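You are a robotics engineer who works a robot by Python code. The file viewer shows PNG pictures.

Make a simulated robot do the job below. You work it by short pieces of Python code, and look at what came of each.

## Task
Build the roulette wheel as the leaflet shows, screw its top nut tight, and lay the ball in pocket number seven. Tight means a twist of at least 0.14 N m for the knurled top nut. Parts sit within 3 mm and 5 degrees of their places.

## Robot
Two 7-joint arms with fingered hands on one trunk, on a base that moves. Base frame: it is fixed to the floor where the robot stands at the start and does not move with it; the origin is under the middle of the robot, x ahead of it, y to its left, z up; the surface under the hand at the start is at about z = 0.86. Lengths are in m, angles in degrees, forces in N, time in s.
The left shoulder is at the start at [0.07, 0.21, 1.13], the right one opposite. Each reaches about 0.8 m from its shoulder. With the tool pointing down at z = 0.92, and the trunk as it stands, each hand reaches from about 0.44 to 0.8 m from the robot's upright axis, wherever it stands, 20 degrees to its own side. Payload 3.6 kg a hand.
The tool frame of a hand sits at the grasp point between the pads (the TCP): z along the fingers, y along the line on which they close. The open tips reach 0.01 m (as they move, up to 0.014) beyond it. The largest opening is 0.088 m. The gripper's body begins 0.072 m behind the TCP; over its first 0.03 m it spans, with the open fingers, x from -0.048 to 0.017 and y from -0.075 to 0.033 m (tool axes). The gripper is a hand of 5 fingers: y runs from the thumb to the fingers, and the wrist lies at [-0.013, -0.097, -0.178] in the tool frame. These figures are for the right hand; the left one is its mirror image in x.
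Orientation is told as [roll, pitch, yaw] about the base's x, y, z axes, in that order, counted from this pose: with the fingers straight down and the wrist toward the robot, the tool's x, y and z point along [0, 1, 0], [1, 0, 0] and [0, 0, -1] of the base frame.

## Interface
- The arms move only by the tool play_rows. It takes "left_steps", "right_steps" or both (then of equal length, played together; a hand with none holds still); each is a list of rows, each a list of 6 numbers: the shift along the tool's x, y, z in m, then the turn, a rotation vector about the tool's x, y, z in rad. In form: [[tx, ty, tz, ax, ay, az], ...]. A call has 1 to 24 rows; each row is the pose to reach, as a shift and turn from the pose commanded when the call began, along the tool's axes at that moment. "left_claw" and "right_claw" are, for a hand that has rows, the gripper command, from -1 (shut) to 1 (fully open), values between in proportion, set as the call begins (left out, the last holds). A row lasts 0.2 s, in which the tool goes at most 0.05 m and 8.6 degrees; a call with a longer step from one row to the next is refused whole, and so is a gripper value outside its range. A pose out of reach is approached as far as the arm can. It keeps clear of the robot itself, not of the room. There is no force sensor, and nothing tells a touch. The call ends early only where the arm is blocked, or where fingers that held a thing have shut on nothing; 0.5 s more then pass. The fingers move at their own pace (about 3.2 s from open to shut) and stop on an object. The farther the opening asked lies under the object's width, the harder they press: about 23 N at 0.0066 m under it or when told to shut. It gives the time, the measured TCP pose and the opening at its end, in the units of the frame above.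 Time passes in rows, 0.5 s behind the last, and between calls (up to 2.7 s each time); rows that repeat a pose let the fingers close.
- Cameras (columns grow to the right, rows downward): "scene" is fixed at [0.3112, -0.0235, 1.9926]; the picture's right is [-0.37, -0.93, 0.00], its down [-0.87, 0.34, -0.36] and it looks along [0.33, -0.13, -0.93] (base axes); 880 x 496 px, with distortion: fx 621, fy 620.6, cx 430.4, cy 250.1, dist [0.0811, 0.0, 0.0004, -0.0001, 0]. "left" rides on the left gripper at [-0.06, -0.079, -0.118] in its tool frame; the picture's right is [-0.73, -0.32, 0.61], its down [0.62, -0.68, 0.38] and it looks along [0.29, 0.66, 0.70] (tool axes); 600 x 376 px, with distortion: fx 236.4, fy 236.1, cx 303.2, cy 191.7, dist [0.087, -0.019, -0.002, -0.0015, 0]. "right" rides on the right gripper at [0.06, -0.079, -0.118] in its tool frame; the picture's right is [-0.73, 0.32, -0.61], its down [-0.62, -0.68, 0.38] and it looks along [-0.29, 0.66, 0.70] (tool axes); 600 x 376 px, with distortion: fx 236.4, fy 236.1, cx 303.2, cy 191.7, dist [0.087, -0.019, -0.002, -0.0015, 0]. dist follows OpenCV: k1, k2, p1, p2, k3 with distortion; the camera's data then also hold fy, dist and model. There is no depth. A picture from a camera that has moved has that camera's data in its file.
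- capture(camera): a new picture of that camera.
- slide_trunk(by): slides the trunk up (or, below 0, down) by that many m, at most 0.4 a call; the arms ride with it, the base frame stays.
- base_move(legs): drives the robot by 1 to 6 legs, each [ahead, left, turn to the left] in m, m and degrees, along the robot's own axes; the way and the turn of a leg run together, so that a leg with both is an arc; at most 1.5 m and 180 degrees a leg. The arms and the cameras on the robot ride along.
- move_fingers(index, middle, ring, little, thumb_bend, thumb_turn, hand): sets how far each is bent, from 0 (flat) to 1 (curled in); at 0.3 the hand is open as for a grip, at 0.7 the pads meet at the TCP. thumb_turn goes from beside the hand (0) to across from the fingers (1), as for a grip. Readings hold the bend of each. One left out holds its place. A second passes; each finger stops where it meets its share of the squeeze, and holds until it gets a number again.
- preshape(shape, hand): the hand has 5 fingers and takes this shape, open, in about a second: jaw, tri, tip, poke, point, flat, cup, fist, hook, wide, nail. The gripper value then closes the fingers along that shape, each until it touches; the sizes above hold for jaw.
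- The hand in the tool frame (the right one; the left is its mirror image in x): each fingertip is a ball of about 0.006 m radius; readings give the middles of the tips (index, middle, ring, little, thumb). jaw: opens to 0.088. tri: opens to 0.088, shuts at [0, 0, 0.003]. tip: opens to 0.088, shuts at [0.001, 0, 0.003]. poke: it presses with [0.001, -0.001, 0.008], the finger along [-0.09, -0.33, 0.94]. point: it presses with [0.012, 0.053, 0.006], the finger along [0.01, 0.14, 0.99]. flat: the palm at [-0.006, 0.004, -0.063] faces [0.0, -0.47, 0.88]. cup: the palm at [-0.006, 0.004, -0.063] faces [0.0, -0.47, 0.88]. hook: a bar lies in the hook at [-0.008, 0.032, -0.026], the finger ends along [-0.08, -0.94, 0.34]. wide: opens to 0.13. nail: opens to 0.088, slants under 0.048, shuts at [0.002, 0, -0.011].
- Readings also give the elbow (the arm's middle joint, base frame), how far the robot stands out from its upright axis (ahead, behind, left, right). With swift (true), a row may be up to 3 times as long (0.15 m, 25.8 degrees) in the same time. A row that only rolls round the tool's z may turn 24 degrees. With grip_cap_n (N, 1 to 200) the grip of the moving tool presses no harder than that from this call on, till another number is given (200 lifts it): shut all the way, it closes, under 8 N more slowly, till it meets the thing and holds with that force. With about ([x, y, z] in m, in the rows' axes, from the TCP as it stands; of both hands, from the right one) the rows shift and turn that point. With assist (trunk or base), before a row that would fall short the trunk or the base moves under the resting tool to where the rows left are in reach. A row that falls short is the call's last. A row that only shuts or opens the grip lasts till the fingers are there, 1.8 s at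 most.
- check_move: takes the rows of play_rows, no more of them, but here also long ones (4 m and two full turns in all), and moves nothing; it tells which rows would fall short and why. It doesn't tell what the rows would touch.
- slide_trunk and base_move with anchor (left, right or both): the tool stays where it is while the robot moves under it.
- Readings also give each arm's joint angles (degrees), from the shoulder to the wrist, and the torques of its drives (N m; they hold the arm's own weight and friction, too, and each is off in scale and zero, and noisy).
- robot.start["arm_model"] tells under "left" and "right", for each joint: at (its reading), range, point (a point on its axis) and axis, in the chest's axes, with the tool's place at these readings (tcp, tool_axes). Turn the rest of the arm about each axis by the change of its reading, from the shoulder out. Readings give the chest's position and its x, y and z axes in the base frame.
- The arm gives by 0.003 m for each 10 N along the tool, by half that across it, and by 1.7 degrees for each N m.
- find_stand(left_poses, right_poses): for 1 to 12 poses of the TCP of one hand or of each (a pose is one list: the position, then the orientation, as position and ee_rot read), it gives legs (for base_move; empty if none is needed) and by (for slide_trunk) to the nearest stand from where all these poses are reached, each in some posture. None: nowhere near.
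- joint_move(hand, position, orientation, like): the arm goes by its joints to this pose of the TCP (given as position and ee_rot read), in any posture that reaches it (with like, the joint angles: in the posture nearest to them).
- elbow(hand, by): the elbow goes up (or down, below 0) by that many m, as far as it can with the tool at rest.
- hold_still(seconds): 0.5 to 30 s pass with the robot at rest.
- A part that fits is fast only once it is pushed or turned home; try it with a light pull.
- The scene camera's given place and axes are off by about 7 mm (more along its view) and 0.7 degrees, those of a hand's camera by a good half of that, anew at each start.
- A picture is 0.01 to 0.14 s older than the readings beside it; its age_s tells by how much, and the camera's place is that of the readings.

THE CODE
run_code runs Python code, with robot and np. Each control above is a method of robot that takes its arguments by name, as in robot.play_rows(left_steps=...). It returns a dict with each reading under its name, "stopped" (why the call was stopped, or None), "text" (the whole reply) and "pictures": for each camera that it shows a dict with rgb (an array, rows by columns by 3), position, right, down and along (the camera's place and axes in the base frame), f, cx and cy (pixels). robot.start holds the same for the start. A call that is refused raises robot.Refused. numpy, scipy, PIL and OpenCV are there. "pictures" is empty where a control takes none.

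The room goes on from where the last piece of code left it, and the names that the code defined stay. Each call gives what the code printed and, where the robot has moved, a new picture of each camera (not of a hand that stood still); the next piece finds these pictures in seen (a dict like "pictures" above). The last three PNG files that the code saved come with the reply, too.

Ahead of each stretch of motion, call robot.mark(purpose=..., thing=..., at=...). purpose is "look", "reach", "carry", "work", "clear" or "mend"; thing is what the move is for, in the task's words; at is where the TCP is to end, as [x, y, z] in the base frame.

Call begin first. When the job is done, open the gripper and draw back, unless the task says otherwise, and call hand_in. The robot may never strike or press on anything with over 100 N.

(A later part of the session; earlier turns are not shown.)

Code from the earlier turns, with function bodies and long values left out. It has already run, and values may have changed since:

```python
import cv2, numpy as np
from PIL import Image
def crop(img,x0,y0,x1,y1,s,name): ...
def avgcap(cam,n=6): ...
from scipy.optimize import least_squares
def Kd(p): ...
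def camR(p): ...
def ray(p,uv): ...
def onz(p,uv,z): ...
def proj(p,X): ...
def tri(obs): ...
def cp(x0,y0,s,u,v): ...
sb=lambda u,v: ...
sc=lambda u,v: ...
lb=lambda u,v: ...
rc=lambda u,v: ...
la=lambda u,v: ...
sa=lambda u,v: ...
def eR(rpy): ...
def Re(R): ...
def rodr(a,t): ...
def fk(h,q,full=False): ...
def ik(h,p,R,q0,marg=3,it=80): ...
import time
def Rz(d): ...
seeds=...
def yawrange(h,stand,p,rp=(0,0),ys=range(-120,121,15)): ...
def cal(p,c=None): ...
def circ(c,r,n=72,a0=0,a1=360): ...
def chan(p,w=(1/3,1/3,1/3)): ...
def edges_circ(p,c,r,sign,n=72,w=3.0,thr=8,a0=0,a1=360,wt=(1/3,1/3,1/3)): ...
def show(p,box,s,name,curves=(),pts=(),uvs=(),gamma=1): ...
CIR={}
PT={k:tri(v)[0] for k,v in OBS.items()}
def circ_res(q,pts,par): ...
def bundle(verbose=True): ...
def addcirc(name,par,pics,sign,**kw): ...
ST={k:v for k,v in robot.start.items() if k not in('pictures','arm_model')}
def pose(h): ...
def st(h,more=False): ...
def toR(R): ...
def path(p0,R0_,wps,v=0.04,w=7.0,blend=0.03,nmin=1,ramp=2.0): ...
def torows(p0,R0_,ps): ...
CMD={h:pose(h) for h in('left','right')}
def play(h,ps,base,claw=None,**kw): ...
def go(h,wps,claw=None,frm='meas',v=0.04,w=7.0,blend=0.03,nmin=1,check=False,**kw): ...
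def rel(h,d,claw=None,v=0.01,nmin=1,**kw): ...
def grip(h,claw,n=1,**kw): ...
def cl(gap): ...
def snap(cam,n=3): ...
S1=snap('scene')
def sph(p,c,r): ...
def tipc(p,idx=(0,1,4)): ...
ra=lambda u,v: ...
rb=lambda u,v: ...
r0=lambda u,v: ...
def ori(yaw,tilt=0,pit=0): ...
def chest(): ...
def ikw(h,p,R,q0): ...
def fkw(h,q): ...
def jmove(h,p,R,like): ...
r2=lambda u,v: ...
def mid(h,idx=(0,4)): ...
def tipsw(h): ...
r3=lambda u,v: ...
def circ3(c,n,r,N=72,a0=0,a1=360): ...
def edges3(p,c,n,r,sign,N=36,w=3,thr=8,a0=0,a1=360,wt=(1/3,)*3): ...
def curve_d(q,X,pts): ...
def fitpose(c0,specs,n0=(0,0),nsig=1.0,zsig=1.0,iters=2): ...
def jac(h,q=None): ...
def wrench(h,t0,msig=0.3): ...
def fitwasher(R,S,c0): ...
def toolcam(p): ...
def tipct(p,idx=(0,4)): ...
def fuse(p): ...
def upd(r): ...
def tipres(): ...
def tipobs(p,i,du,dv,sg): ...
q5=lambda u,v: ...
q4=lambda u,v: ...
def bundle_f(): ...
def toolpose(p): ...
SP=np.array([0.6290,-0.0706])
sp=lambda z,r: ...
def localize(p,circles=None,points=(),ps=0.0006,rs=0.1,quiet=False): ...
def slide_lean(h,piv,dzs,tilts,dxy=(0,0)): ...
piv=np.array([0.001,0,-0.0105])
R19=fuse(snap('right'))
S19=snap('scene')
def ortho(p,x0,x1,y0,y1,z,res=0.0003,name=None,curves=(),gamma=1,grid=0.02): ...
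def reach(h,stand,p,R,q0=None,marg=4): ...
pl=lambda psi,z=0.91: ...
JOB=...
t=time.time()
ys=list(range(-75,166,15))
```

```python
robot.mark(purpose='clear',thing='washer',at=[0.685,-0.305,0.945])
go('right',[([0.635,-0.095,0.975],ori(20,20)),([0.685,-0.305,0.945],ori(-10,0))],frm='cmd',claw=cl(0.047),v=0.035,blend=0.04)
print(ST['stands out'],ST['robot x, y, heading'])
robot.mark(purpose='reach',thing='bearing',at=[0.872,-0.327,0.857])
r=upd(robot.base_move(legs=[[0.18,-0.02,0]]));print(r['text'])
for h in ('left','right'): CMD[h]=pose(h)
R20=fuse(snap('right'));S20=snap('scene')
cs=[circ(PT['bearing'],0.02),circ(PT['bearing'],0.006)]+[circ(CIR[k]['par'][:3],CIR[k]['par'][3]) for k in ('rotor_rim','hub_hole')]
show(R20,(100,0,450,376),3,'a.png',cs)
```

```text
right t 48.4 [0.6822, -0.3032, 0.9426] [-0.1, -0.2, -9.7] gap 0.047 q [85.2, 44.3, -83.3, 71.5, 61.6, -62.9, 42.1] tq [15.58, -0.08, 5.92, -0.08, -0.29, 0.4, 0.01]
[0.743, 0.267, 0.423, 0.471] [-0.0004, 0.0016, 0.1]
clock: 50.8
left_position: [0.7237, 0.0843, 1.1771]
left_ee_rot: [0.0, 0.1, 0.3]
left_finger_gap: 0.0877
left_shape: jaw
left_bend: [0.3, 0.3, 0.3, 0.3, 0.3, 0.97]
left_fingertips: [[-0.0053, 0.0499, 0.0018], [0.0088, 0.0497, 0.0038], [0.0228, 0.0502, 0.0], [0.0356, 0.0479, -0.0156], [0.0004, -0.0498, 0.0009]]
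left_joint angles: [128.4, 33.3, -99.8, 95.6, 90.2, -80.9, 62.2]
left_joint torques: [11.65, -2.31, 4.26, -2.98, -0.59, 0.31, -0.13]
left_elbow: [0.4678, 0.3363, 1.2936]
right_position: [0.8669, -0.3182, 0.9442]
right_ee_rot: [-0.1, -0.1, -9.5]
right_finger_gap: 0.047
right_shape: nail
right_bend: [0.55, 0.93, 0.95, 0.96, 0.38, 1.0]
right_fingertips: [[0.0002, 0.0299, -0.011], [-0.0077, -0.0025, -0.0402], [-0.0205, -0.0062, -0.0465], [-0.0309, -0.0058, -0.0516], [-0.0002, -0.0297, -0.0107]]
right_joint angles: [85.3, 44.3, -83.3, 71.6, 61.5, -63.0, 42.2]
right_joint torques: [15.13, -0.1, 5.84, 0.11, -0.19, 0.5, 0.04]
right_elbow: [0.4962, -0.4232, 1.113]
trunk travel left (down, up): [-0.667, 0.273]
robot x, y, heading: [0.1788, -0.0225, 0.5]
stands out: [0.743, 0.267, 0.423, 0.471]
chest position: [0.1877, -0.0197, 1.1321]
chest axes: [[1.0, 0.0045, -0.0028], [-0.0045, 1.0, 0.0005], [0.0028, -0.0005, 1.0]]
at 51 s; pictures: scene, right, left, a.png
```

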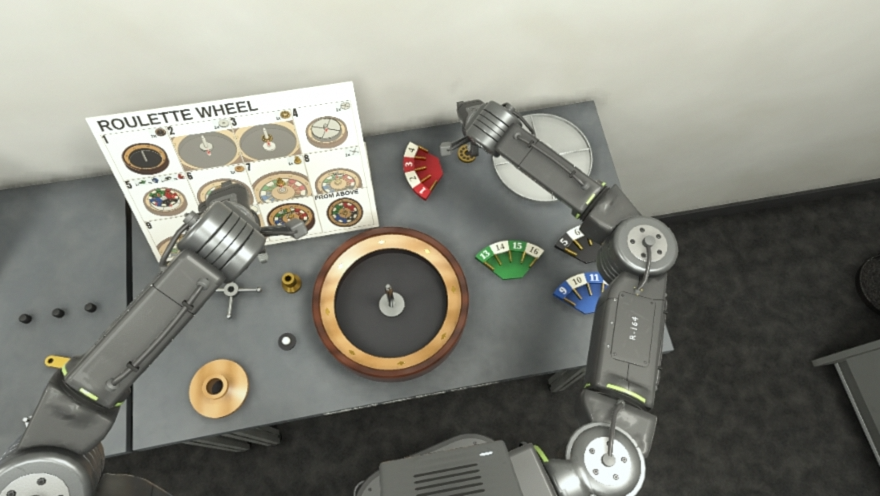

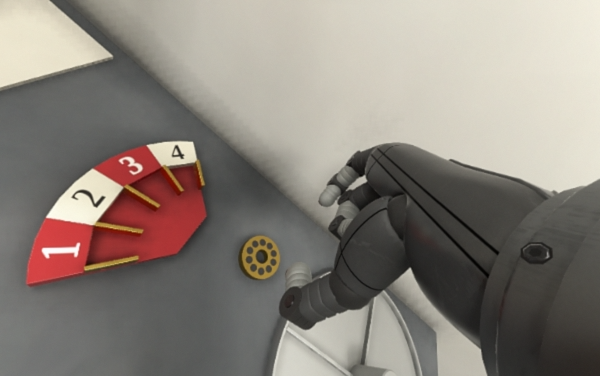

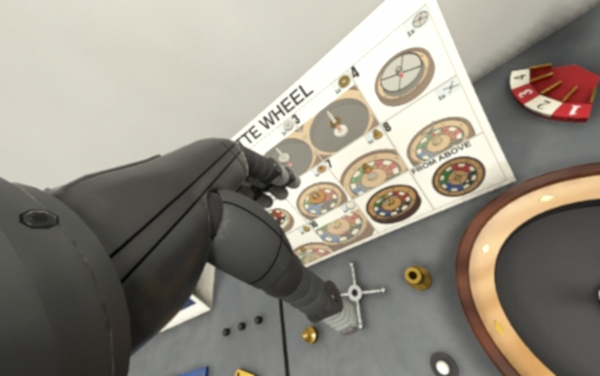

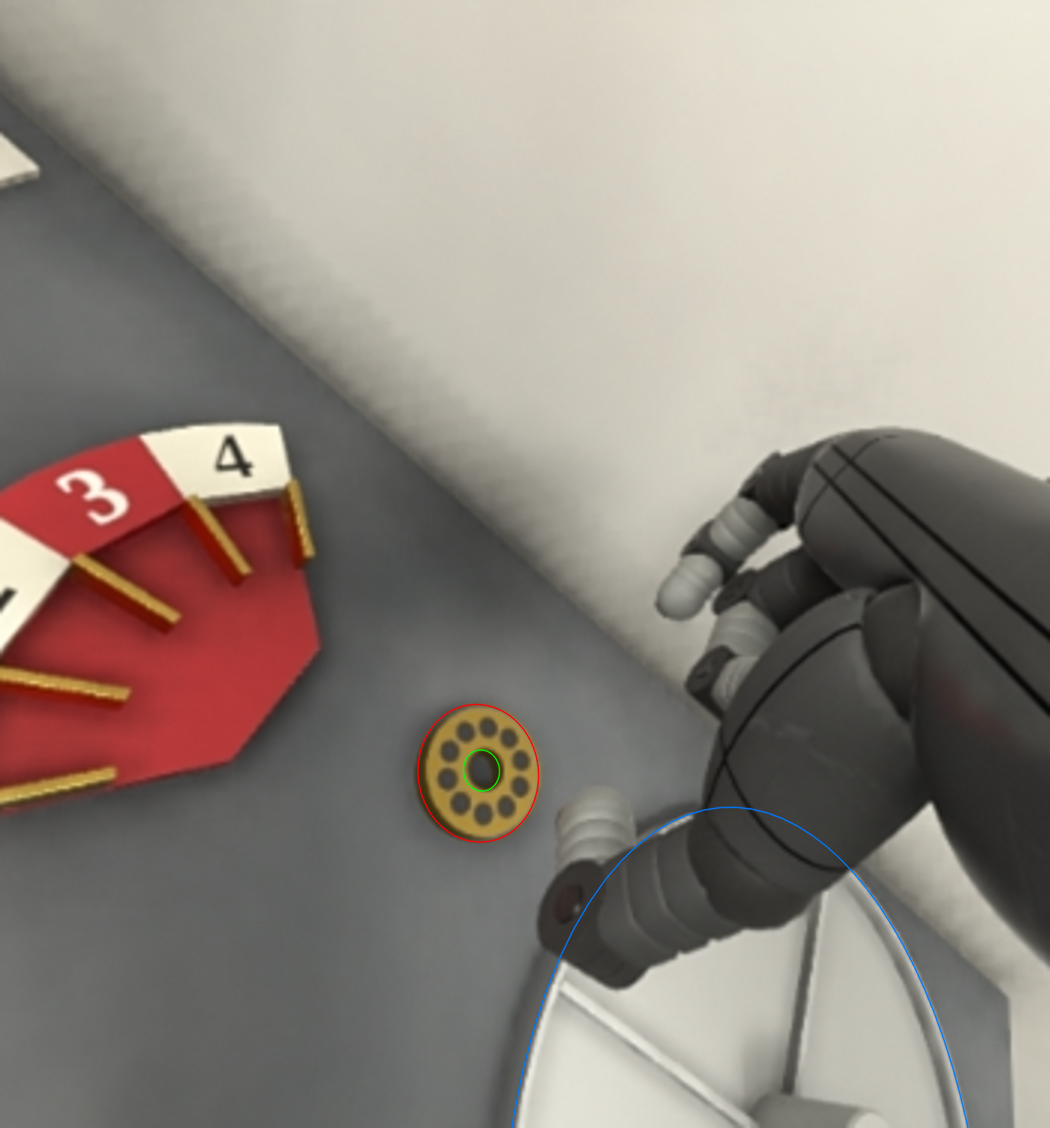

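```python
L20=fuse(snap('left'))
YB=(0.5,0.5,-1)
addcirc('bear',np.r_[PT['bearing'],0.019],[R20],-1,n=36,thr=10,w=3,wt=YB)
addcirc('bear_hole',np.r_[PT['bearing'],0.006],[R20],1,n=24,thr=10,w=2.5,wt=YB)
def fitcirc(p,pts,par,free=(0,1,3)):
    par=np.array(par,float);q=cal(p)
    def f(x):
        a=par.copy();a[list(free)]=x;return circ_res(q,pts,a)/0.3
    s=least_squares(f,par[list(free)],loss='soft_l1',x_scale=0.001);par[list(free)]=s.x;return par
for k in ('bear','bear_hole'): 
    b=fitcirc(R20,CIR[k]['obs'][0][1],CIR[k]['par']);print(k,b);CIR.pop(k)
print(PT['bearing'],R20['tool'][0],Re(R20['tool'][1]))
B=b[:3].copy();Rb_=ori(-10)
CMD['right']=R20['tool']
t=np.array([B[0],B[1],0.8672])-Rb_@[0.0008,-0.0002,-0.011]
go('right',[(t+[0,0,0.025],Rb_),(t,Rb_)],frm='cmd',v=0.015,blend=0.008);print(t);st('right',True)
R21=fuse(snap('right'))
b=fitcirc(R21,edges_circ(R21,B,0.0061,1,n=24,thr=5,w=3,wt=YB),np.r_[B,0.0061]);b2=fitcirc(R21,edges_circ(R21,B,0.019,-1,n=36,thr=3,w=3,wt=YB),np.r_[B,0.019])
tp,tR=R21['tool'];print(b,b2,tp,'in tool',tR.T@(b[:3]-tp))
show(R21,(240,150,400,330),6,'a.png',[circ(b[:3],0.019),circ(b[:3],0.0061),circ(b[:3]-[0,0,0.008],0.019)]+tipc(R21),gamma=0.7)
```

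```text
bear [ 0.8728 -0.3281  0.8688  0.019 ]
bear_hole [ 0.8728 -0.3281  0.8688  0.0058]
[ 0.8722 -0.3271  0.8688] [ 0.8672 -0.3196  0.944 ] [-0.1127 -0.1288 -9.526 ]
right t 52.8 [0.874, -0.3292, 0.8569] [-0.1, -0.1, -10.0] gap 0.047 q [76.2, 41.7, -83.6, 64.6, 57.6, -53.3, 42.5] tq [13.64, 1.25, 4.53, 0.08, -0.06, 0.22, 0.01]
[ 0.8729 -0.329   0.8562]
right t 52.8 [0.874, -0.3292, 0.8569] [-0.1, -0.1, -10.0] gap 0.047 q [76.2, 41.7, -83.6, 64.6, 57.6, -53.3, 42.5] tq [13.64, 1.25, 4.53, 0.08, -0.06, 0.22, 0.01]
  tips [[0.0002, 0.0299, -0.011], [-0.0077, -0.0025, -0.0402], [-0.0205, -0.0062, -0.0465], [-0.0309, -0.0058, -0.0516], [-0.0002, -0.0297, -0.0107]] bend [0.55, 0.93, 0.95, 0.96, 0.38, 1.0] elbow [0.4965, -0.4092, 1.077] chest [0.1877, -0.0194, 1.1322]
[ 0.8725 -0.3277  0.8688  0.0062] [ 0.8725 -0.3275  0.8688  0.0188] [ 0.8741 -0.3291  0.8565] in tool [ 0.0011 -0.0018 -0.0123]
at 53 s; pictures: scene, right, a.png
```

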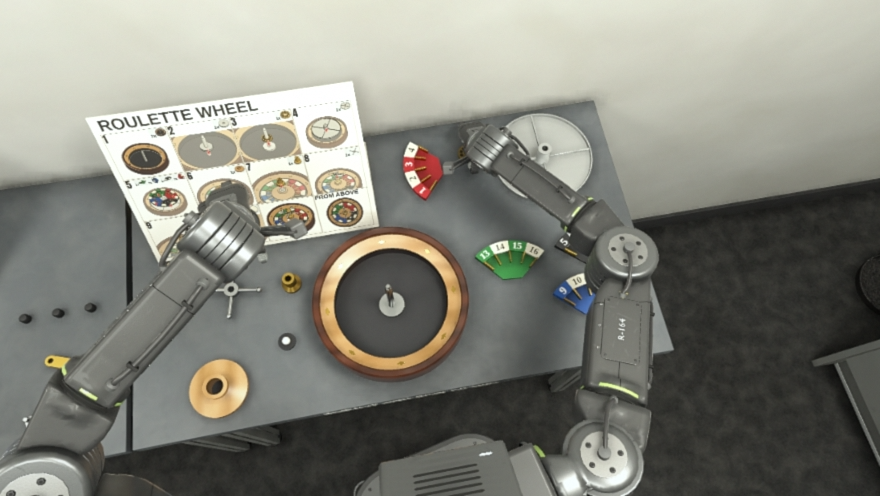

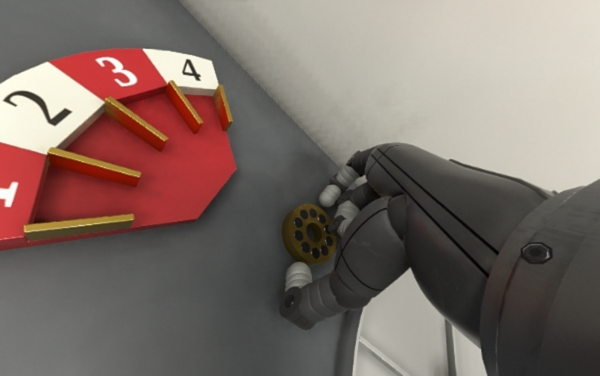

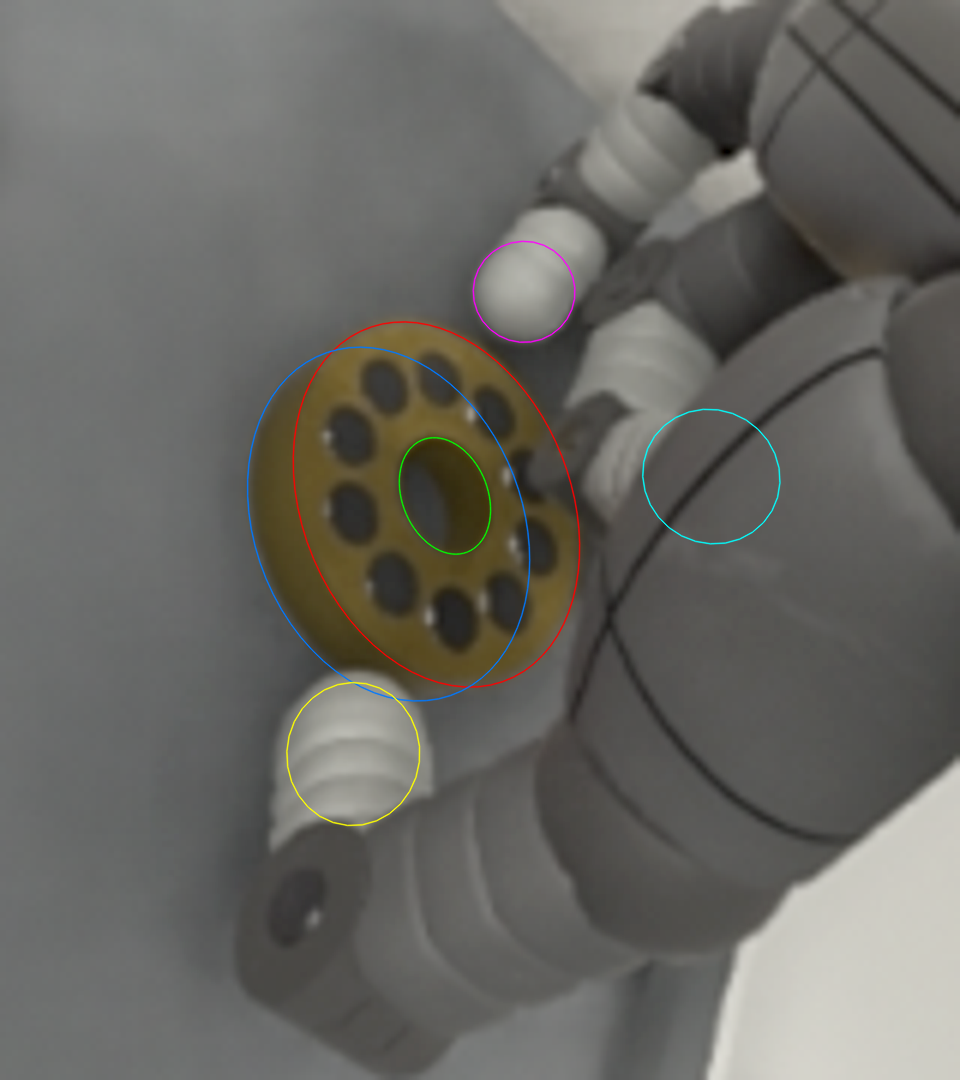

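```python
rel('right',Rb_@[0,-0.0013,0.0008],v=0.003)
grip('right',-1,n=1,grip_cap_n=5);print(tipsw('right')[[0,4]])
robot.mark(purpose='carry',thing='bearing',at=[SP[0],SP[1],0.885])
def lift(h,zs=(0.001,0.003,0.007,0.013,0.021,0.028,0.032)):
    p,R=CMD[h];r=play(h,[(p+[0,0,z],R) for z in zs],CMD[h]);st(h,True);return r
g0=ST['right_finger_gap']
lift('right')
R22=fuse(snap('right'));tp,tR=R22['tool']
def fitbear(p,c0):
    return fitpose(c0,[dict(p=p,r=0.019,sign=-1,kw=dict(a0=-60+Re(p['tool'][1])[2],a1=50+Re(p['tool'][1])[2],w=3,thr=4,wt=YB)),dict(p=p,r=0.019,dz=-0.008,sign=-1,kw=dict(a0=70+Re(p['tool'][1])[2],a1=165+Re(p['tool'][1])[2],w=3,thr=4,wt=YB)),dict(p=p,r=0.019,sign=-1,kw=dict(a0=215+Re(p['tool'][1])[2],a1=245+Re(p['tool'][1])[2],w=3,thr=4,wt=YB,N=10)),dict(p=p,r=0.0062,sign=1,kw=dict(w=2,thr=4))])
c,n,E=fitbear(R22,tp+tR@[0.0011,-0.0005,-0.0125]);print('in tool',tR.T@(c-tp),tR.T@n)
show(R22,(240,150,400,330),6,'a.png',[circ3(c,n,0.019),circ3(c,n,0.0061),circ3(c-0.008*n,n,0.019)]+tipc(R22),uvs=np.concatenate(E),gamma=0.7)
```

```text
right t 53.8 [0.874, -0.3282, 0.8566] [-0.1, -0.1, -10.0] gap 0.0465 q [76.2, 41.8, -83.6, 65.1, 57.3, -53.4, 42.9] tq [13.71, 1.42, 4.67, 0.34, -0.01, 0.14, 0.03]
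right t 55.2 [0.8733, -0.3271, 0.8553] [-0.1, -0.1, -10.0] gap 0.0324 q [76.1, 41.9, -83.6, 65.3, 57.2, -53.4, 43.1] tq [14.69, 1.81, 4.99, 0.38, -0.07, 0.22, -0.01]
  tips [[0.0012, 0.0212, -0.0112], [-0.0077, -0.0028, -0.0437], [-0.0209, -0.0056, -0.0497], [-0.0297, -0.0069, -0.0547], [0.001, -0.0242, -0.0106]] bend [0.66, 0.97, 0.98, 0.99, 0.44, 1.0] elbow [0.4959, -0.4098, 1.0761] chest [0.188, -0.0197, 1.1321]
[[ 0.8944 -0.3296  0.8665]
 [ 0.8496 -0.3219  0.8659]]
right t 57.0 [0.8726, -0.328, 0.8861] [-0.1, -0.1, -10.0] gap 0.0317 q [80.0, 43.1, -84.7, 67.5, 59.5, -56.3, 42.8] tq [16.71, 1.41, 5.95, 0.03, -0.22, 0.33, 0.04]
  tips [[0.001, 0.0223, -0.0104], [-0.0071, -0.0025, -0.0472], [-0.0208, -0.0049, -0.0539], [-0.0308, -0.0053, -0.0575], [0.0009, -0.0229, -0.0101]] bend [0.66, 0.99, 1.0, 1.0, 0.44, 1.0] elbow [0.4951, -0.4187, 1.0924] chest [0.1859, -0.0206, 1.1309]
c [ 0.8738 -0.3287  0.8966] tilt [0.6063 0.2965] sd [0.13 0.15 0.24] [0.4 0.4] n [32, 36, 10, 12] rms 0.6
in tool [-0.0006  0.0012 -0.0102] [ 0.0057  0.0113 -0.9999]
at 57 s; pictures: scene, right, a.png
```

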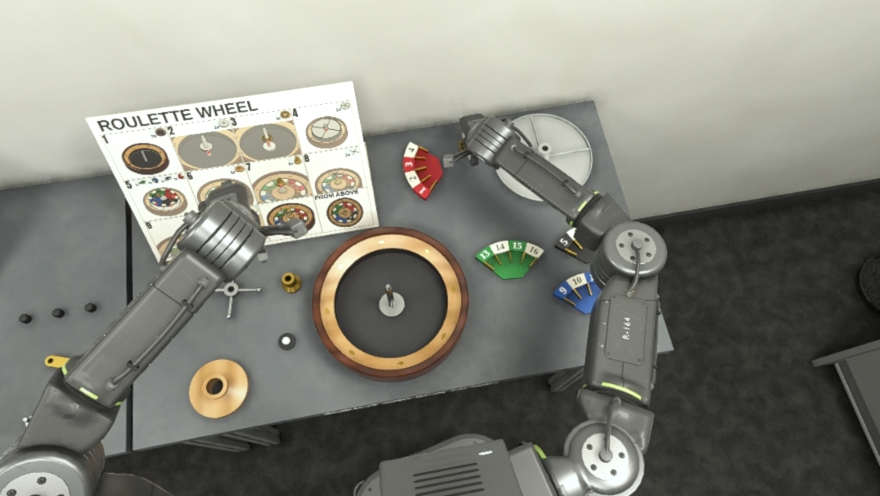

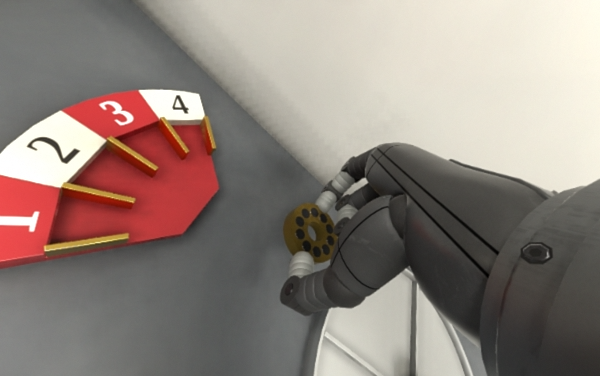

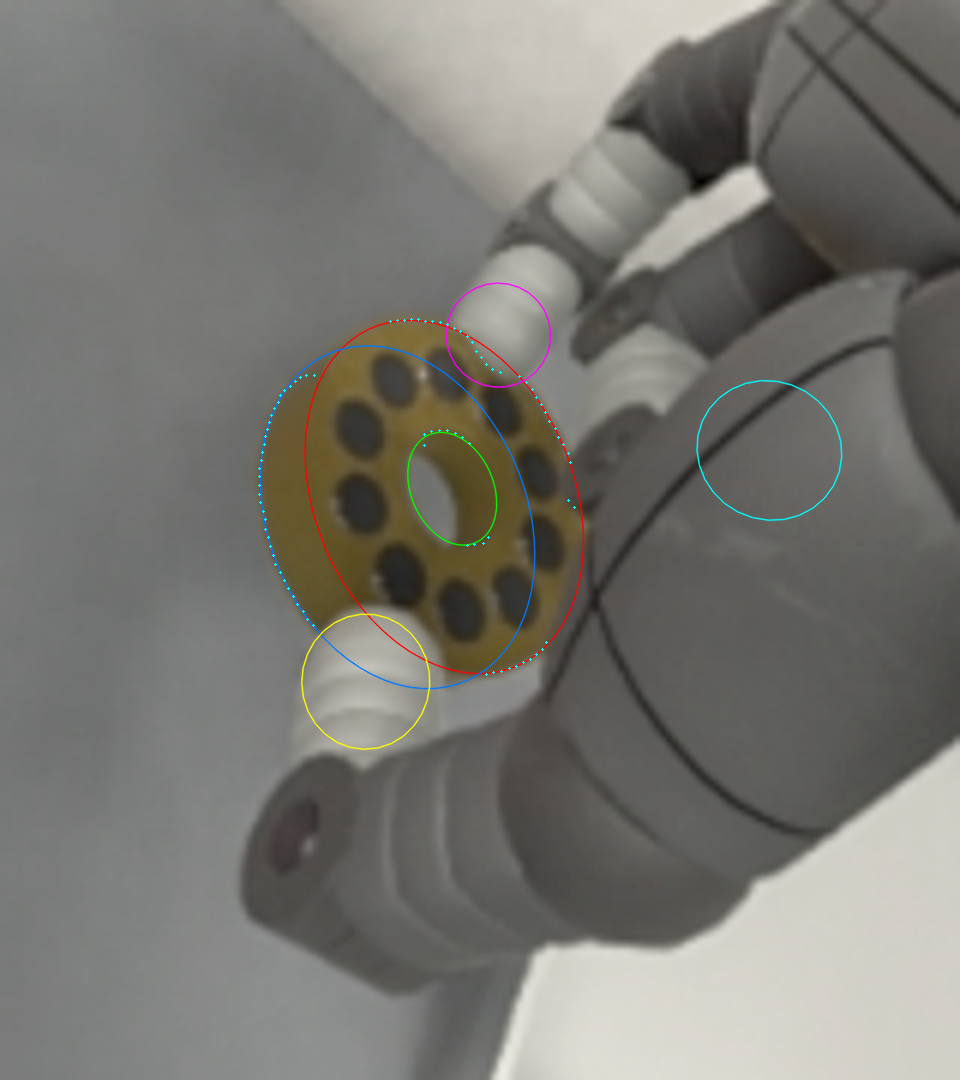

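```python
Rs=ori(25);ob=np.array([0.0007,-0.0002,-0.012])
th=np.array([*SP,1.012])-Rs@ob
wp=[([0.80,-0.25,1.0],ori(2)),(th,Rs)]
go('right',wp+[(th-[0,0,0.035],Rs),(th-[0,0,0.06],ori(25,22)),(th-[0,0,0.12],ori(25,22))],frm='cmd',check=True)
```

```text
18 rows; every row is in reach
right fingertips at the last pose, as now bent (base frame): [[0.651, -0.065, 0.89], [0.637, -0.094, 0.92], [0.643, -0.109, 0.921], [0.647, -0.119, 0.921], [0.61, -0.084, 0.89]]
at 57 s; pictures: scene
```

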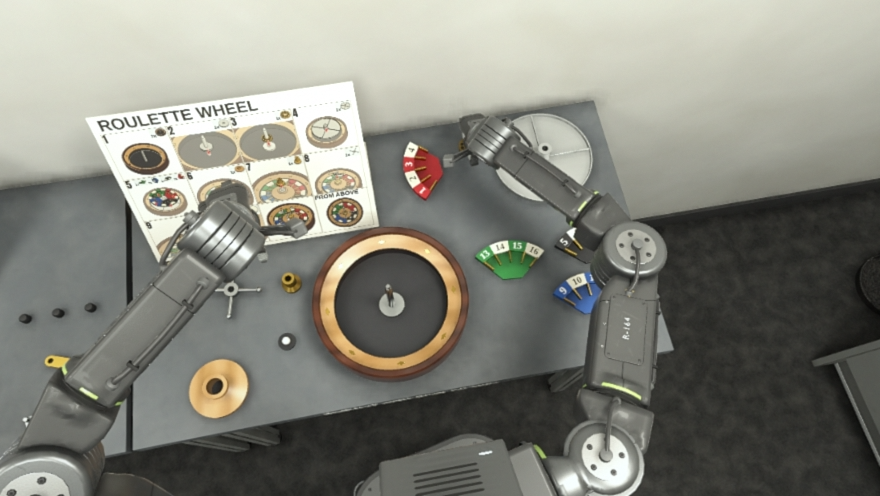

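```python
go('right',wp,frm='cmd',v=0.03,blend=0.05);st('right',True)
R23=fuse(snap('right'));tp,tR=localize(R23,ps=0.001);print(tp,Re(tR),CMD['right'][0])
def fitbear(p,c0,r=0.0187):
    y=Re(p['tool'][1])[2]
    return fitpose(c0,[dict(p=p,r=r,sign=-1,kw=dict(a0=-50+y,a1=-20+y,w=3,thr=4,wt=YB,N=10)),dict(p=p,r=r,sign=-1,kw=dict(a0=22+y,a1=50+y,w=3,thr=4,wt=YB,N=10)),dict(p=p,r=r,dz=-0.008,sign=-1,kw=dict(a0=85+y,a1=160+y,w=3,thr=4,wt=YB,N=20)),dict(p=p,r=r,sign=-1,kw=dict(a0=215+y,a1=245+y,w=3,thr=4,wt=YB,N=10))],zsig=0.0005,nsig=0.03)
c,n,E=fitbear(R23,tp+tR@ob);print('in tool',tR.T@(c-tp),tR.T@n)
show(R23,(240,150,400,330),6,'a.png',[circ3(c,n,0.019),circ3(c,n,0.0061),circ3(c-0.008*n,n,0.019),sp(0.882,0.023),sp(0.98,0.006)],uvs=np.concatenate(E),gamma=0.7)
```

```text
right t 60.6 [0.6285, -0.0722, 0.9999] [-0.2, 0.1, 25.2] gap 0.0317 q [104.5, 41.8, -95.6, 128.5, 66.9, -70.4, 68.0] tq [11.92, -1.14, 5.9, -1.53, -0.48, 0.3, 0.05]
right t 60.6 [0.6285, -0.0722, 0.9999] [-0.2, 0.1, 25.2] gap 0.0317 q [104.5, 41.8, -95.6, 128.5, 66.9, -70.4, 68.0] tq [11.92, -1.14, 5.9, -1.53, -0.48, 0.3, 0.05]
  tips [[0.0017, 0.021, -0.0113], [-0.0071, -0.0025, -0.0472], [-0.0208, -0.0049, -0.0539], [-0.0308, -0.0053, -0.0575], [0.0009, -0.0229, -0.0101]] bend [0.66, 0.99, 1.0, 1.0, 0.44, 1.0] elbow [0.4952, -0.4121, 1.1913] chest [0.1857, -0.0188, 1.1303]
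own [ 0.27  0.06 -0.89] [-0.03 -0.04  0.  ] sd [0.31 0.4  0.24] n [72] med 0.1
[ 0.63   -0.0718  0.9988] [-0.2882  0.1095 25.1129] [ 0.6295 -0.0711  1.    ]
c [ 0.629  -0.0714  1.0116] tilt [0.8883 1.2475] sd [0.48 0.1  0.57] [0.6 0.9] n [9, 1, 20, 3] rms 0.46
in tool [ 0.0007 -0.0007 -0.0128] [ 0.0081  0.0214 -0.9997]
at 61 s; pictures: scene, right, a.png
```

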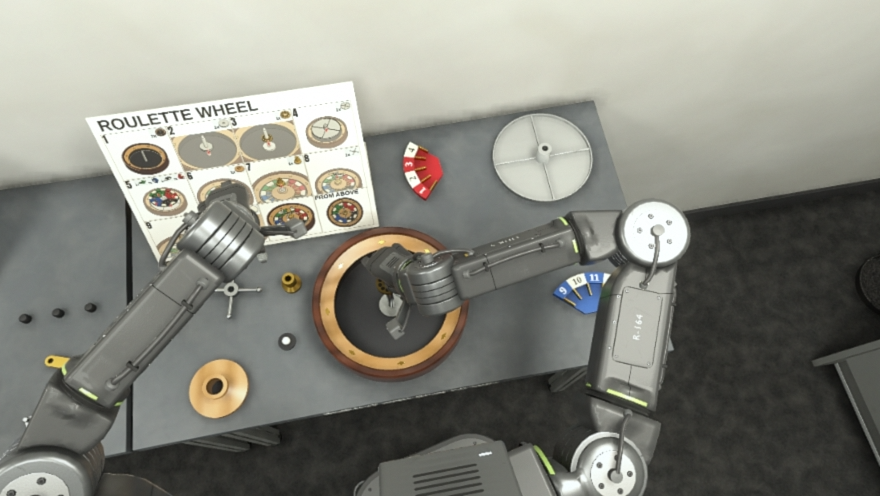

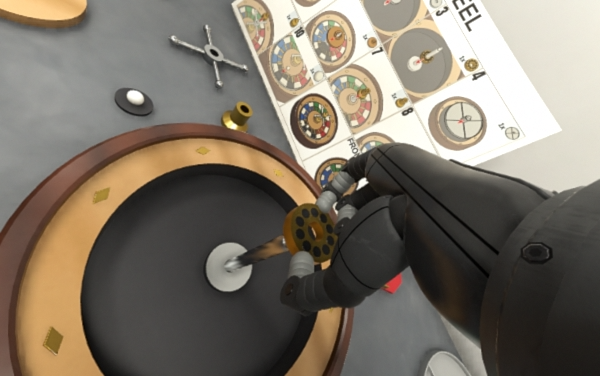

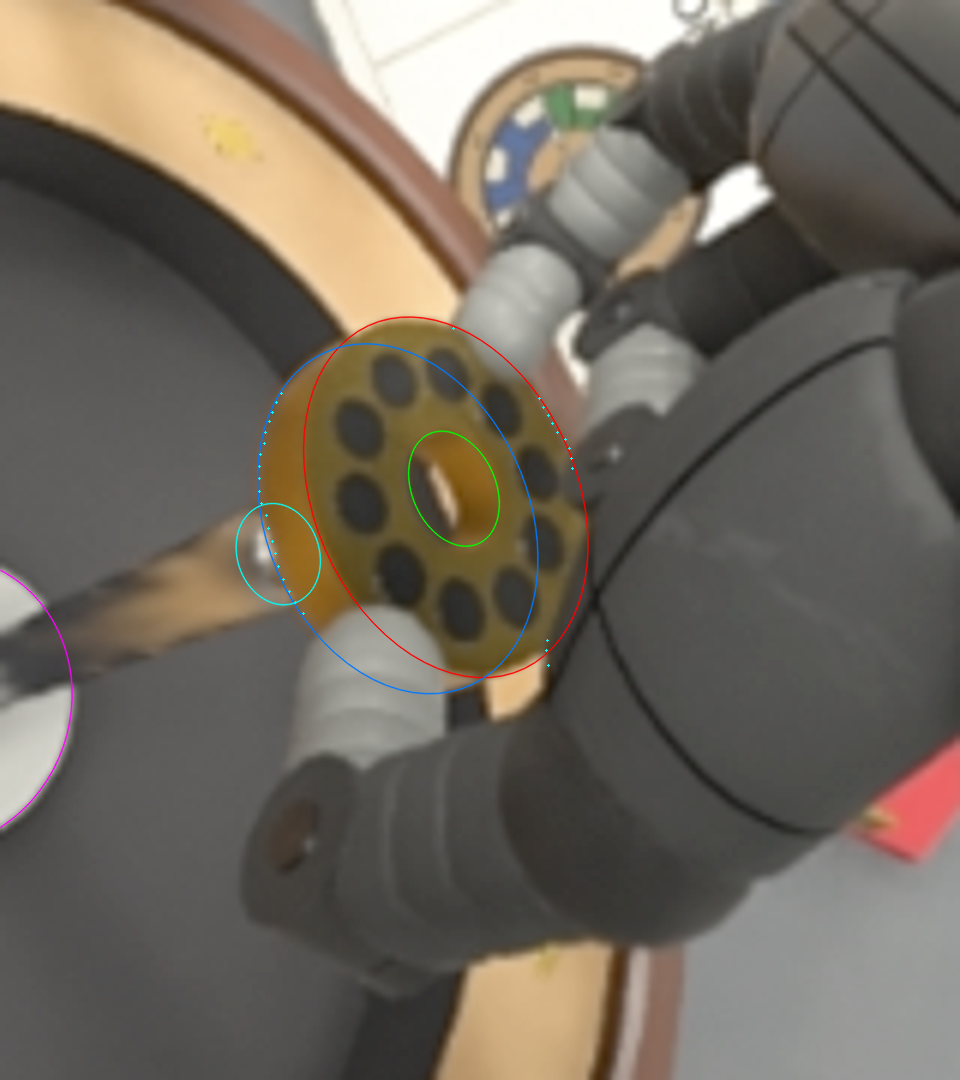

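```python
t0=np.array(ST['right_joint torques'])
p,R=CMD['right'];d=np.array([-0.0003,0.0008,0])
play('right',[(p+d*min(1,(i+1)/2)-[0,0,z],R) for i,z in enumerate((0.003,0.008,0.013,0.018,0.022,0.026,0.030,0.033))],CMD['right']);st('right');wrench('right',t0)
R24=fuse(snap('right'));tp,tR=localize(R24,ps=0.001);c=tp+tR@ob;print(tp,c)
show(R24,(240,150,400,330),6,'a.png',[circ(c,0.019),circ(c,0.0061),sp(0.882,0.023),sp(0.98,0.006)],gamma=0.7)
```

```text
right t 62.6 [0.6285, -0.0695, 0.9661] [-0.1, 0.2, 25.2] gap 0.0318 q [100.3, 41.5, -97.9, 129.3, 60.5, -69.2, 70.3] tq [11.41, -0.18, 5.61, -0.36, -0.49, 0.34, 0.1]
F [3.9 3.4 1.1] M [-0.71   0.761 -0.069] res [ 0.9 -1.5 -0.  -1.1  0.7 -0.3 -0.3]
own [ 1.03 -1.04 -0.35] [-0.02 -0.02 -0.01] sd [0.25 0.35 0.23] n [70] med 0.06
[ 0.6293 -0.071   0.9658] [ 0.6288 -0.0704  0.9778]
at 63 s; pictures: scene, right, a.png
```

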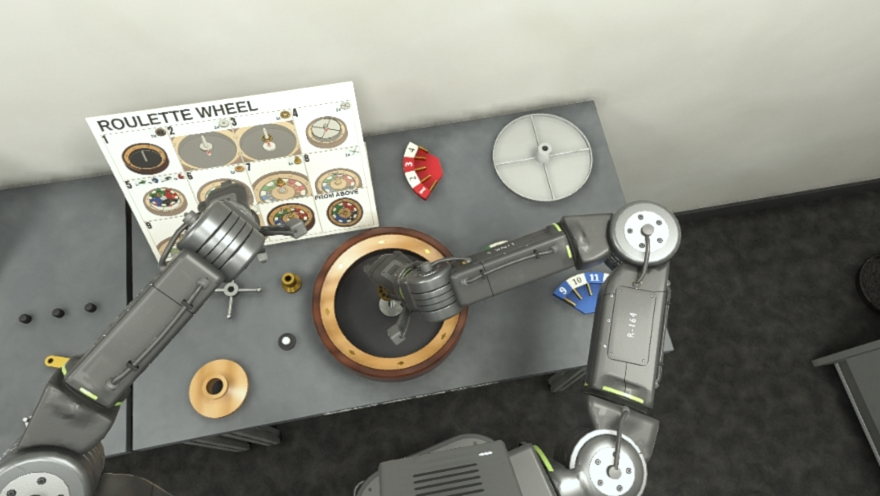

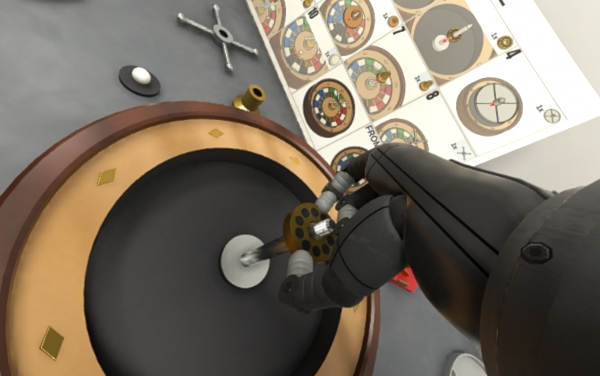

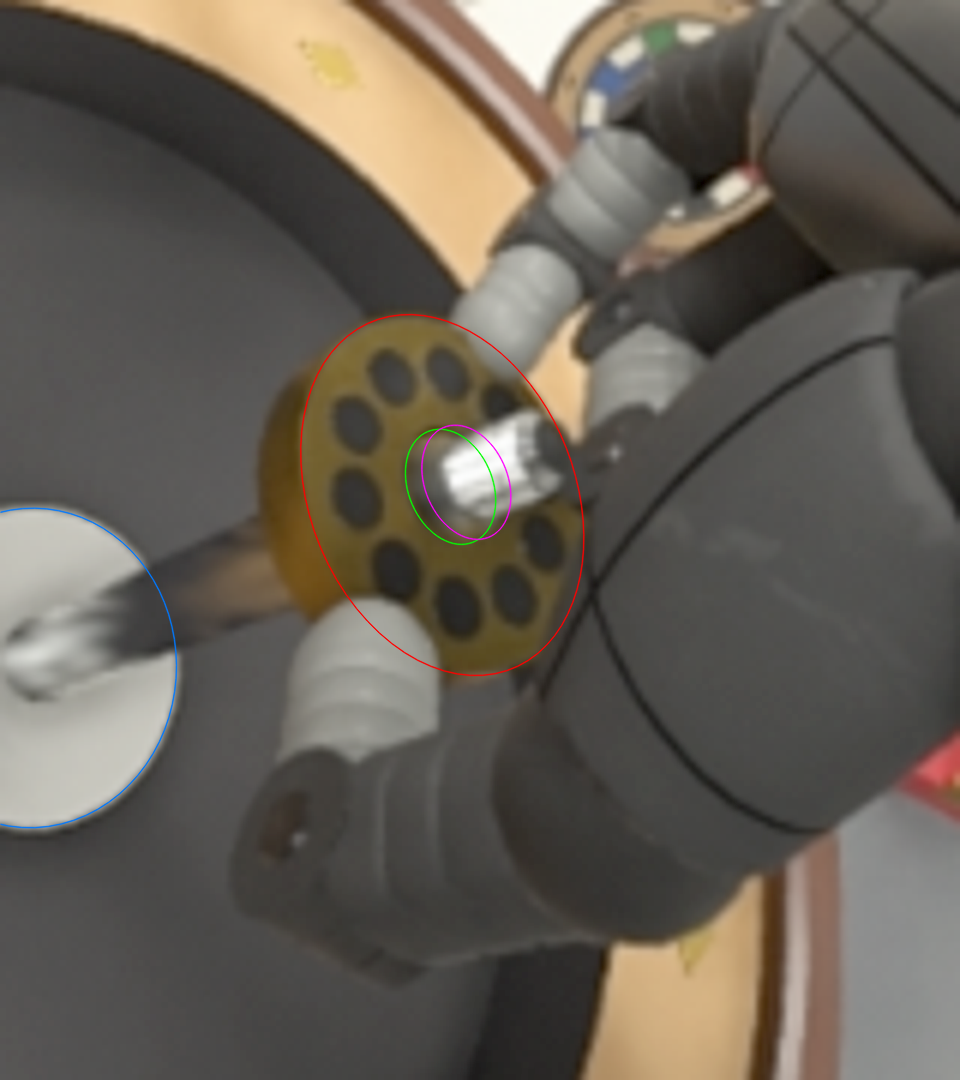

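```python
slide_lean('right',piv,[0.001,0.004,0.008,0.013,0.020,0.029,0.040,0.052,0.064,0.074,0.081,0.0845],[2,6,11,16,20]+[22]*7)
robot.mark(purpose='clear',thing='bearing',at=[0.64,-0.11,0.98])
grip('right',cl(0.05))
R25=fuse(snap('right'));tp,tR=localize(R25,ps=0.001);print(tp)
show(R25,(215,100,415,320),5,'a.png',[sp(0.882,0.023),sp(0.890,0.019)],gamma=0.7)
```

```text
right t 65.4 [0.6274, -0.0666, 0.8822] [21.7, 0.0, 25.1] gap 0.0318 q [83.6, 50.4, -99.7, 124.4, 54.5, -43.3, 69.7] tq [10.99, -0.17, 5.93, 0.7, -0.09, 0.69, 0.07]
  tips [[0.0018, 0.0204, -0.011], [-0.0071, -0.0025, -0.0472], [-0.0208, -0.0049, -0.0539], [-0.0308, -0.0053, -0.0575], [0.001, -0.0229, -0.0116]] bend [0.67, 0.99, 1.0, 1.0, 0.45, 1.0] elbow [0.4732, -0.4473, 1.0972] chest [0.186, -0.0192, 1.1277]
right t 67.0 [0.6277, -0.0663, 0.8823] [21.7, 0.1, 25.1] gap 0.0498 q [83.6, 50.4, -99.7, 124.3, 54.5, -43.3, 69.6] tq [11.22, 0.93, 5.86, 0.62, -0.22, 0.47, 0.03]
  tips [[0.0009, 0.0301, -0.0102], [-0.0072, -0.0033, -0.0407], [-0.0206, -0.0065, -0.0472], [-0.0307, -0.0071, -0.0533], [0.0002, -0.0312, -0.0095]] bend [0.54, 0.93, 0.95, 0.97, 0.38, 1.0] elbow [0.473, -0.4458, 1.0992] chest [0.1858, -0.019, 1.1277]
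own [ 0.67  0.05 -0.03] [-0.01 -0.03 -0.  ] sd [0.24 0.33 0.35] n [52] med 0.07
[ 0.6281 -0.066   0.8828]
at 67 s; pictures: scene, right, a.png
```

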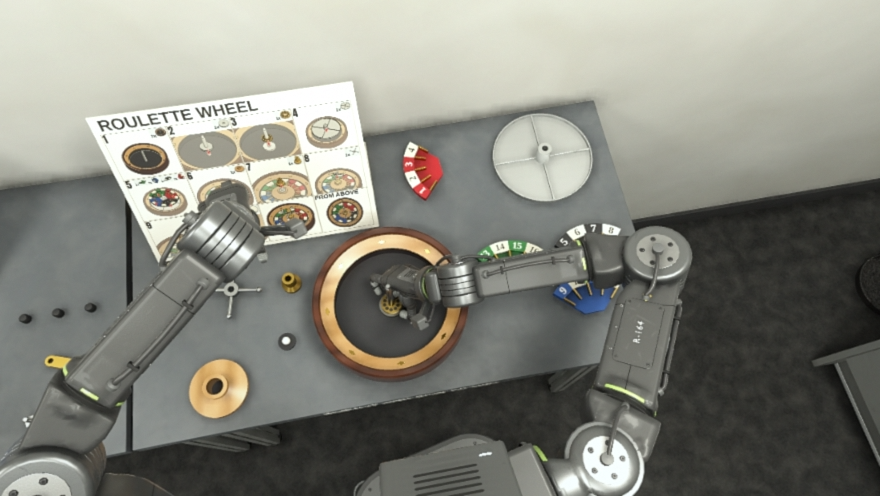

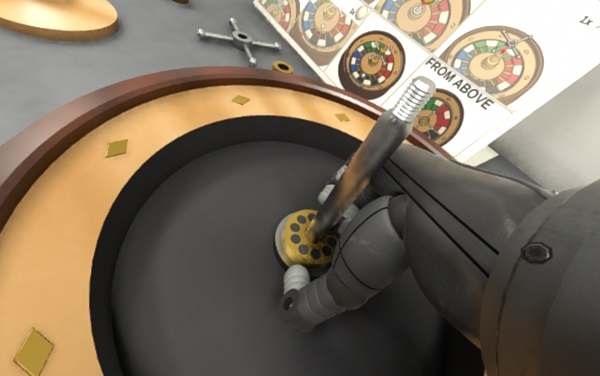

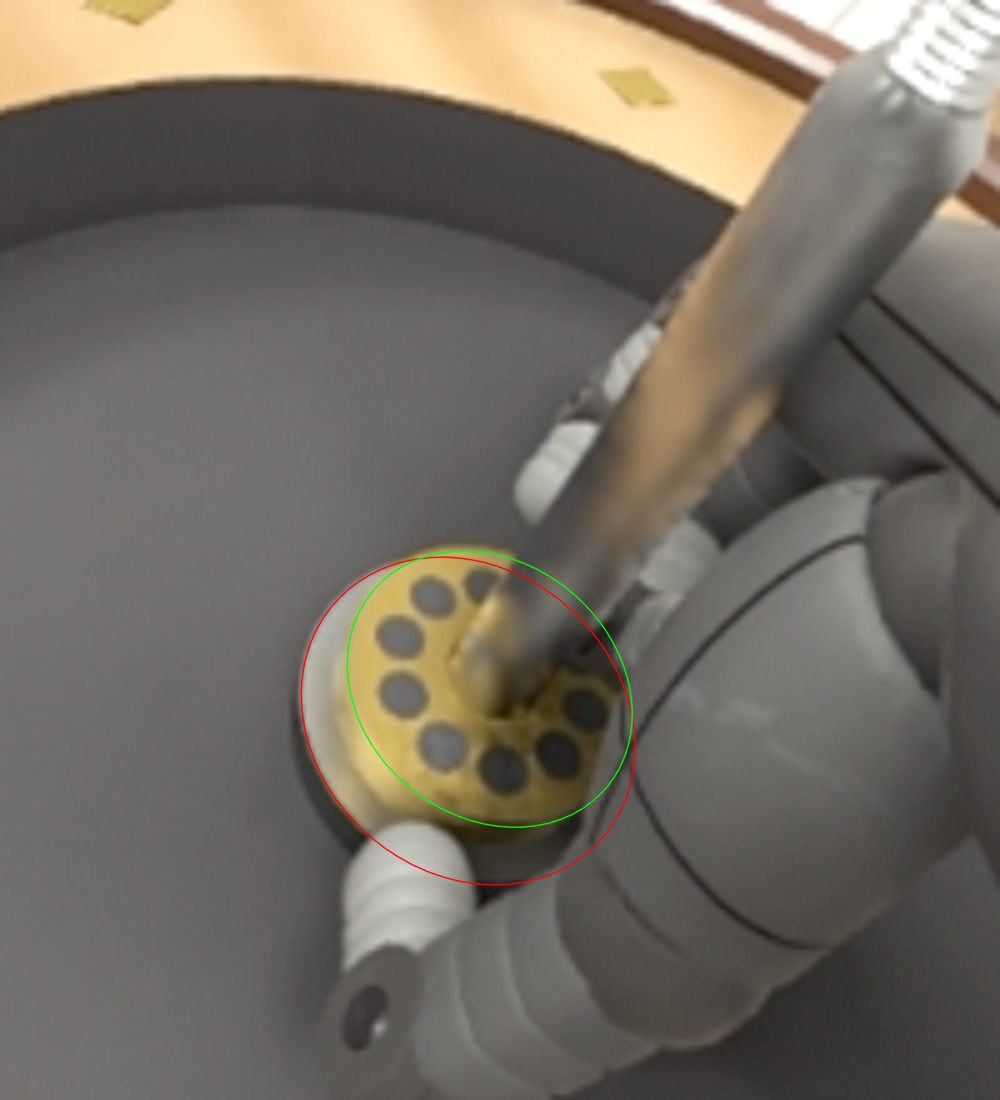

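```python
def chk(h,poses,dz=0,frm='cmd'):
    base=CMD[h];ps=[(np.array(p,float)-[0,0,dz],toR(R)) for p,R in poses]
    try: t=robot.check_move(**{h+'_steps':torows(*base,ps)})['text']
    except robot.Refused as e: t='REFUSED '+str(e)
    print('  ',t.split('\n')[0][:330])
SEG=dict(green=(0.636,-0.3145,-16.5),blue=(0.520,-0.422,-11),black=(0.609,-0.468,-7.5),red=(0.8745,-0.225,81.5))
def pk(k,sg,z=0.875): x,y,f=SEG[k];return ([x,y,z],ori(f+90*sg))
def pc(psi,sg,z=0.91): return (pl(psi,z),ori(psi+90*sg))
for dz in (0,0.1,0.17):
    print(dz)
    for g in (-135,-120):
        chk('right',[([*SP,0.97],ori(20)),pk('green',1,.94),pk('green',1),pk('green',1,.95),pc(g,1,.95),pc(g,1),pc(g,1,.95),pk('blue',1,.94),pk('blue',1),pc(g+90,1,.95),pc(g+90,1)],dz)
        chk('right',[pc(g+90,1,.95),pk('black',1,.94),pk('black',1),pk('black',1,.95),pc(g+90,1,.95),pc(g+180,1,.95),pc(g+180,1),pc(g+180,1,.95),pc(g+90,1,.95),pk('red',-1,.94),pk('red',-1),pc(g+270,-1,.95),pc(g+270,-1)],dz)
    chk('right',[pc(-30,1,.95),([0.65,-0.35,0.95],ori(-20)),pk('black',-1,.94),pk('black',-1),pk('black',-1,.95),pc(70,-1,.95),pc(70,-1)],dz)
```

```text
0
   right hand would fall short: row 8, 9, 10 (row 8: joint 4 at its end (1 is at the shoulder); short by 0.259 m and 103.0 degrees; another posture of the arm reaches the last pose; with assist the robot looks for a place from which the rows are in reach)
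   every row is in reach
   right hand would fall short: row 8, 9 (row 8: joint 4 at its end (1 is at the shoulder); short by 0.259 m and 92.0 degrees; another posture of the arm reaches the last pose; with assist the robot looks for a place from which the rows are in reach)
   every row is in reach
   right hand would fall short: row 3, 4, 5, 6 (row 3: joint 3, 6 at its end (1 is at the shoulder); short by 0.078 m and 49.0 degrees; another posture of the arm reaches the last pose; with assist the robot looks for a place from which the rows are in reach)
0.1
   right hand would fall short: row 8 (row 8: joint 3, 4 at its end (1 is at the shoulder); short by 0.223 m and 89.0 degrees; another posture of the arm reaches the last pose; with assist the robot looks for a place from which the rows are in reach)
   every row is in reach
   every row is in reach
   every row is in reach
   right hand would fall short: row 3, 5, 6 (row 3: joint 3, 6 at its end (1 is at the shoulder); short by 0.031 m and 20.0 degrees; another posture of the arm reaches the last pose; with assist the robot looks for a place from which the rows are in reach)
0.17
   every row is in reach
   every row is in reach
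   every row is in reach
   every row is in reach
   every row is in reach
at 67 s; pictures: scene
```

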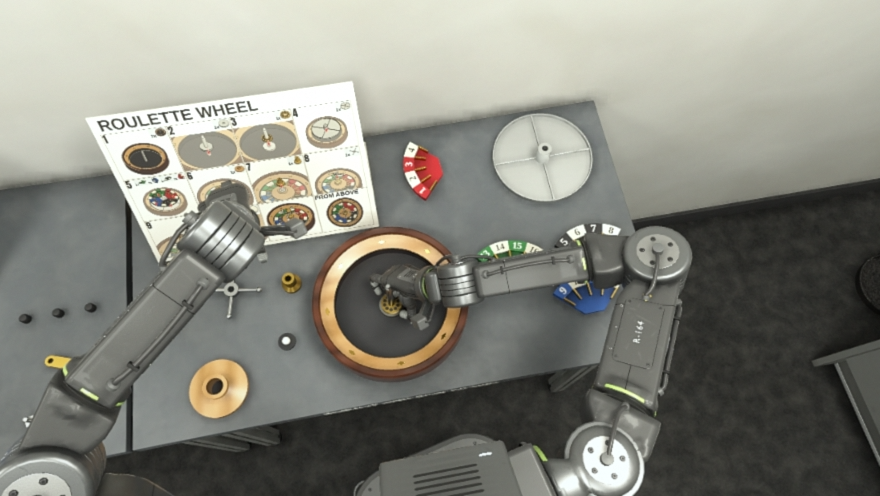

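```python
H=np.array([0.8070,-0.4641,0.9025]);Rr_=ori(-5,16)
robot.mark(purpose='reach',thing='rotor',at=[H[0],H[1],0.893])
go('right',[([0.64,-0.10,0.975],ori(23,20)),([H[0],H[1],0.94],Rr_)],frm='cmd',v=0.04,blend=0.04)
upd(robot.preshape(shape='tri',hand='right'));st('right',True)
R26=fuse(snap('right'));print(R26['tool'][0],CMD['right'][0])
hh=fitcirc(R26,edges_circ(R26,H,0.006,1,n=24,thr=10,w=3),np.r_[H,0.006]);print(hh)
show(R26,(120,120,450,376),4,'a.png',[circ(hh[:3],0.0135),circ(hh[:3],0.0061),circ([hh[0],hh[1],0.8719],0.1),circ([hh[0],hh[1],0.866],0.0135),circ([hh[0],hh[1],0.866],0.097)],gamma=1.2)
```

```text
right t 70.8 [0.8082, -0.4637, 0.9405] [16.0, 0.1, -4.5] gap 0.0498 q [89.7, 65.0, -93.8, 66.4, 103.3, -47.8, 6.8] tq [12.7, -0.22, 5.9, -0.49, 0.07, 0.45, 0.08]
right t 71.7 [0.8083, -0.4634, 0.9409] [16.0, 0.1, -4.5] gap 0.0811 q [89.8, 65.0, -93.8, 66.5, 103.2, -47.8, 6.9] tq [12.35, 0.11, 6.08, -0.21, 0.12, 0.49, 0.07]
  tips [[0.0065, 0.0468, 0.0027], [-0.0065, 0.0476, 0.0041], [-0.0206, -0.0065, -0.0472], [-0.03, -0.0072, -0.0522], [0.0008, -0.0493, 0.0014]] bend [0.32, 0.33, 0.95, 0.96, 0.34, 0.98] elbow [0.4107, -0.4933, 1.1294] chest [0.1869, -0.0215, 1.1301]
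[ 0.8082 -0.4635  0.9407] [ 0.807  -0.4641  0.94  ]
[ 0.8079 -0.4653  0.9025  0.0061]
at 72 s; pictures: scene, right, a.png
```

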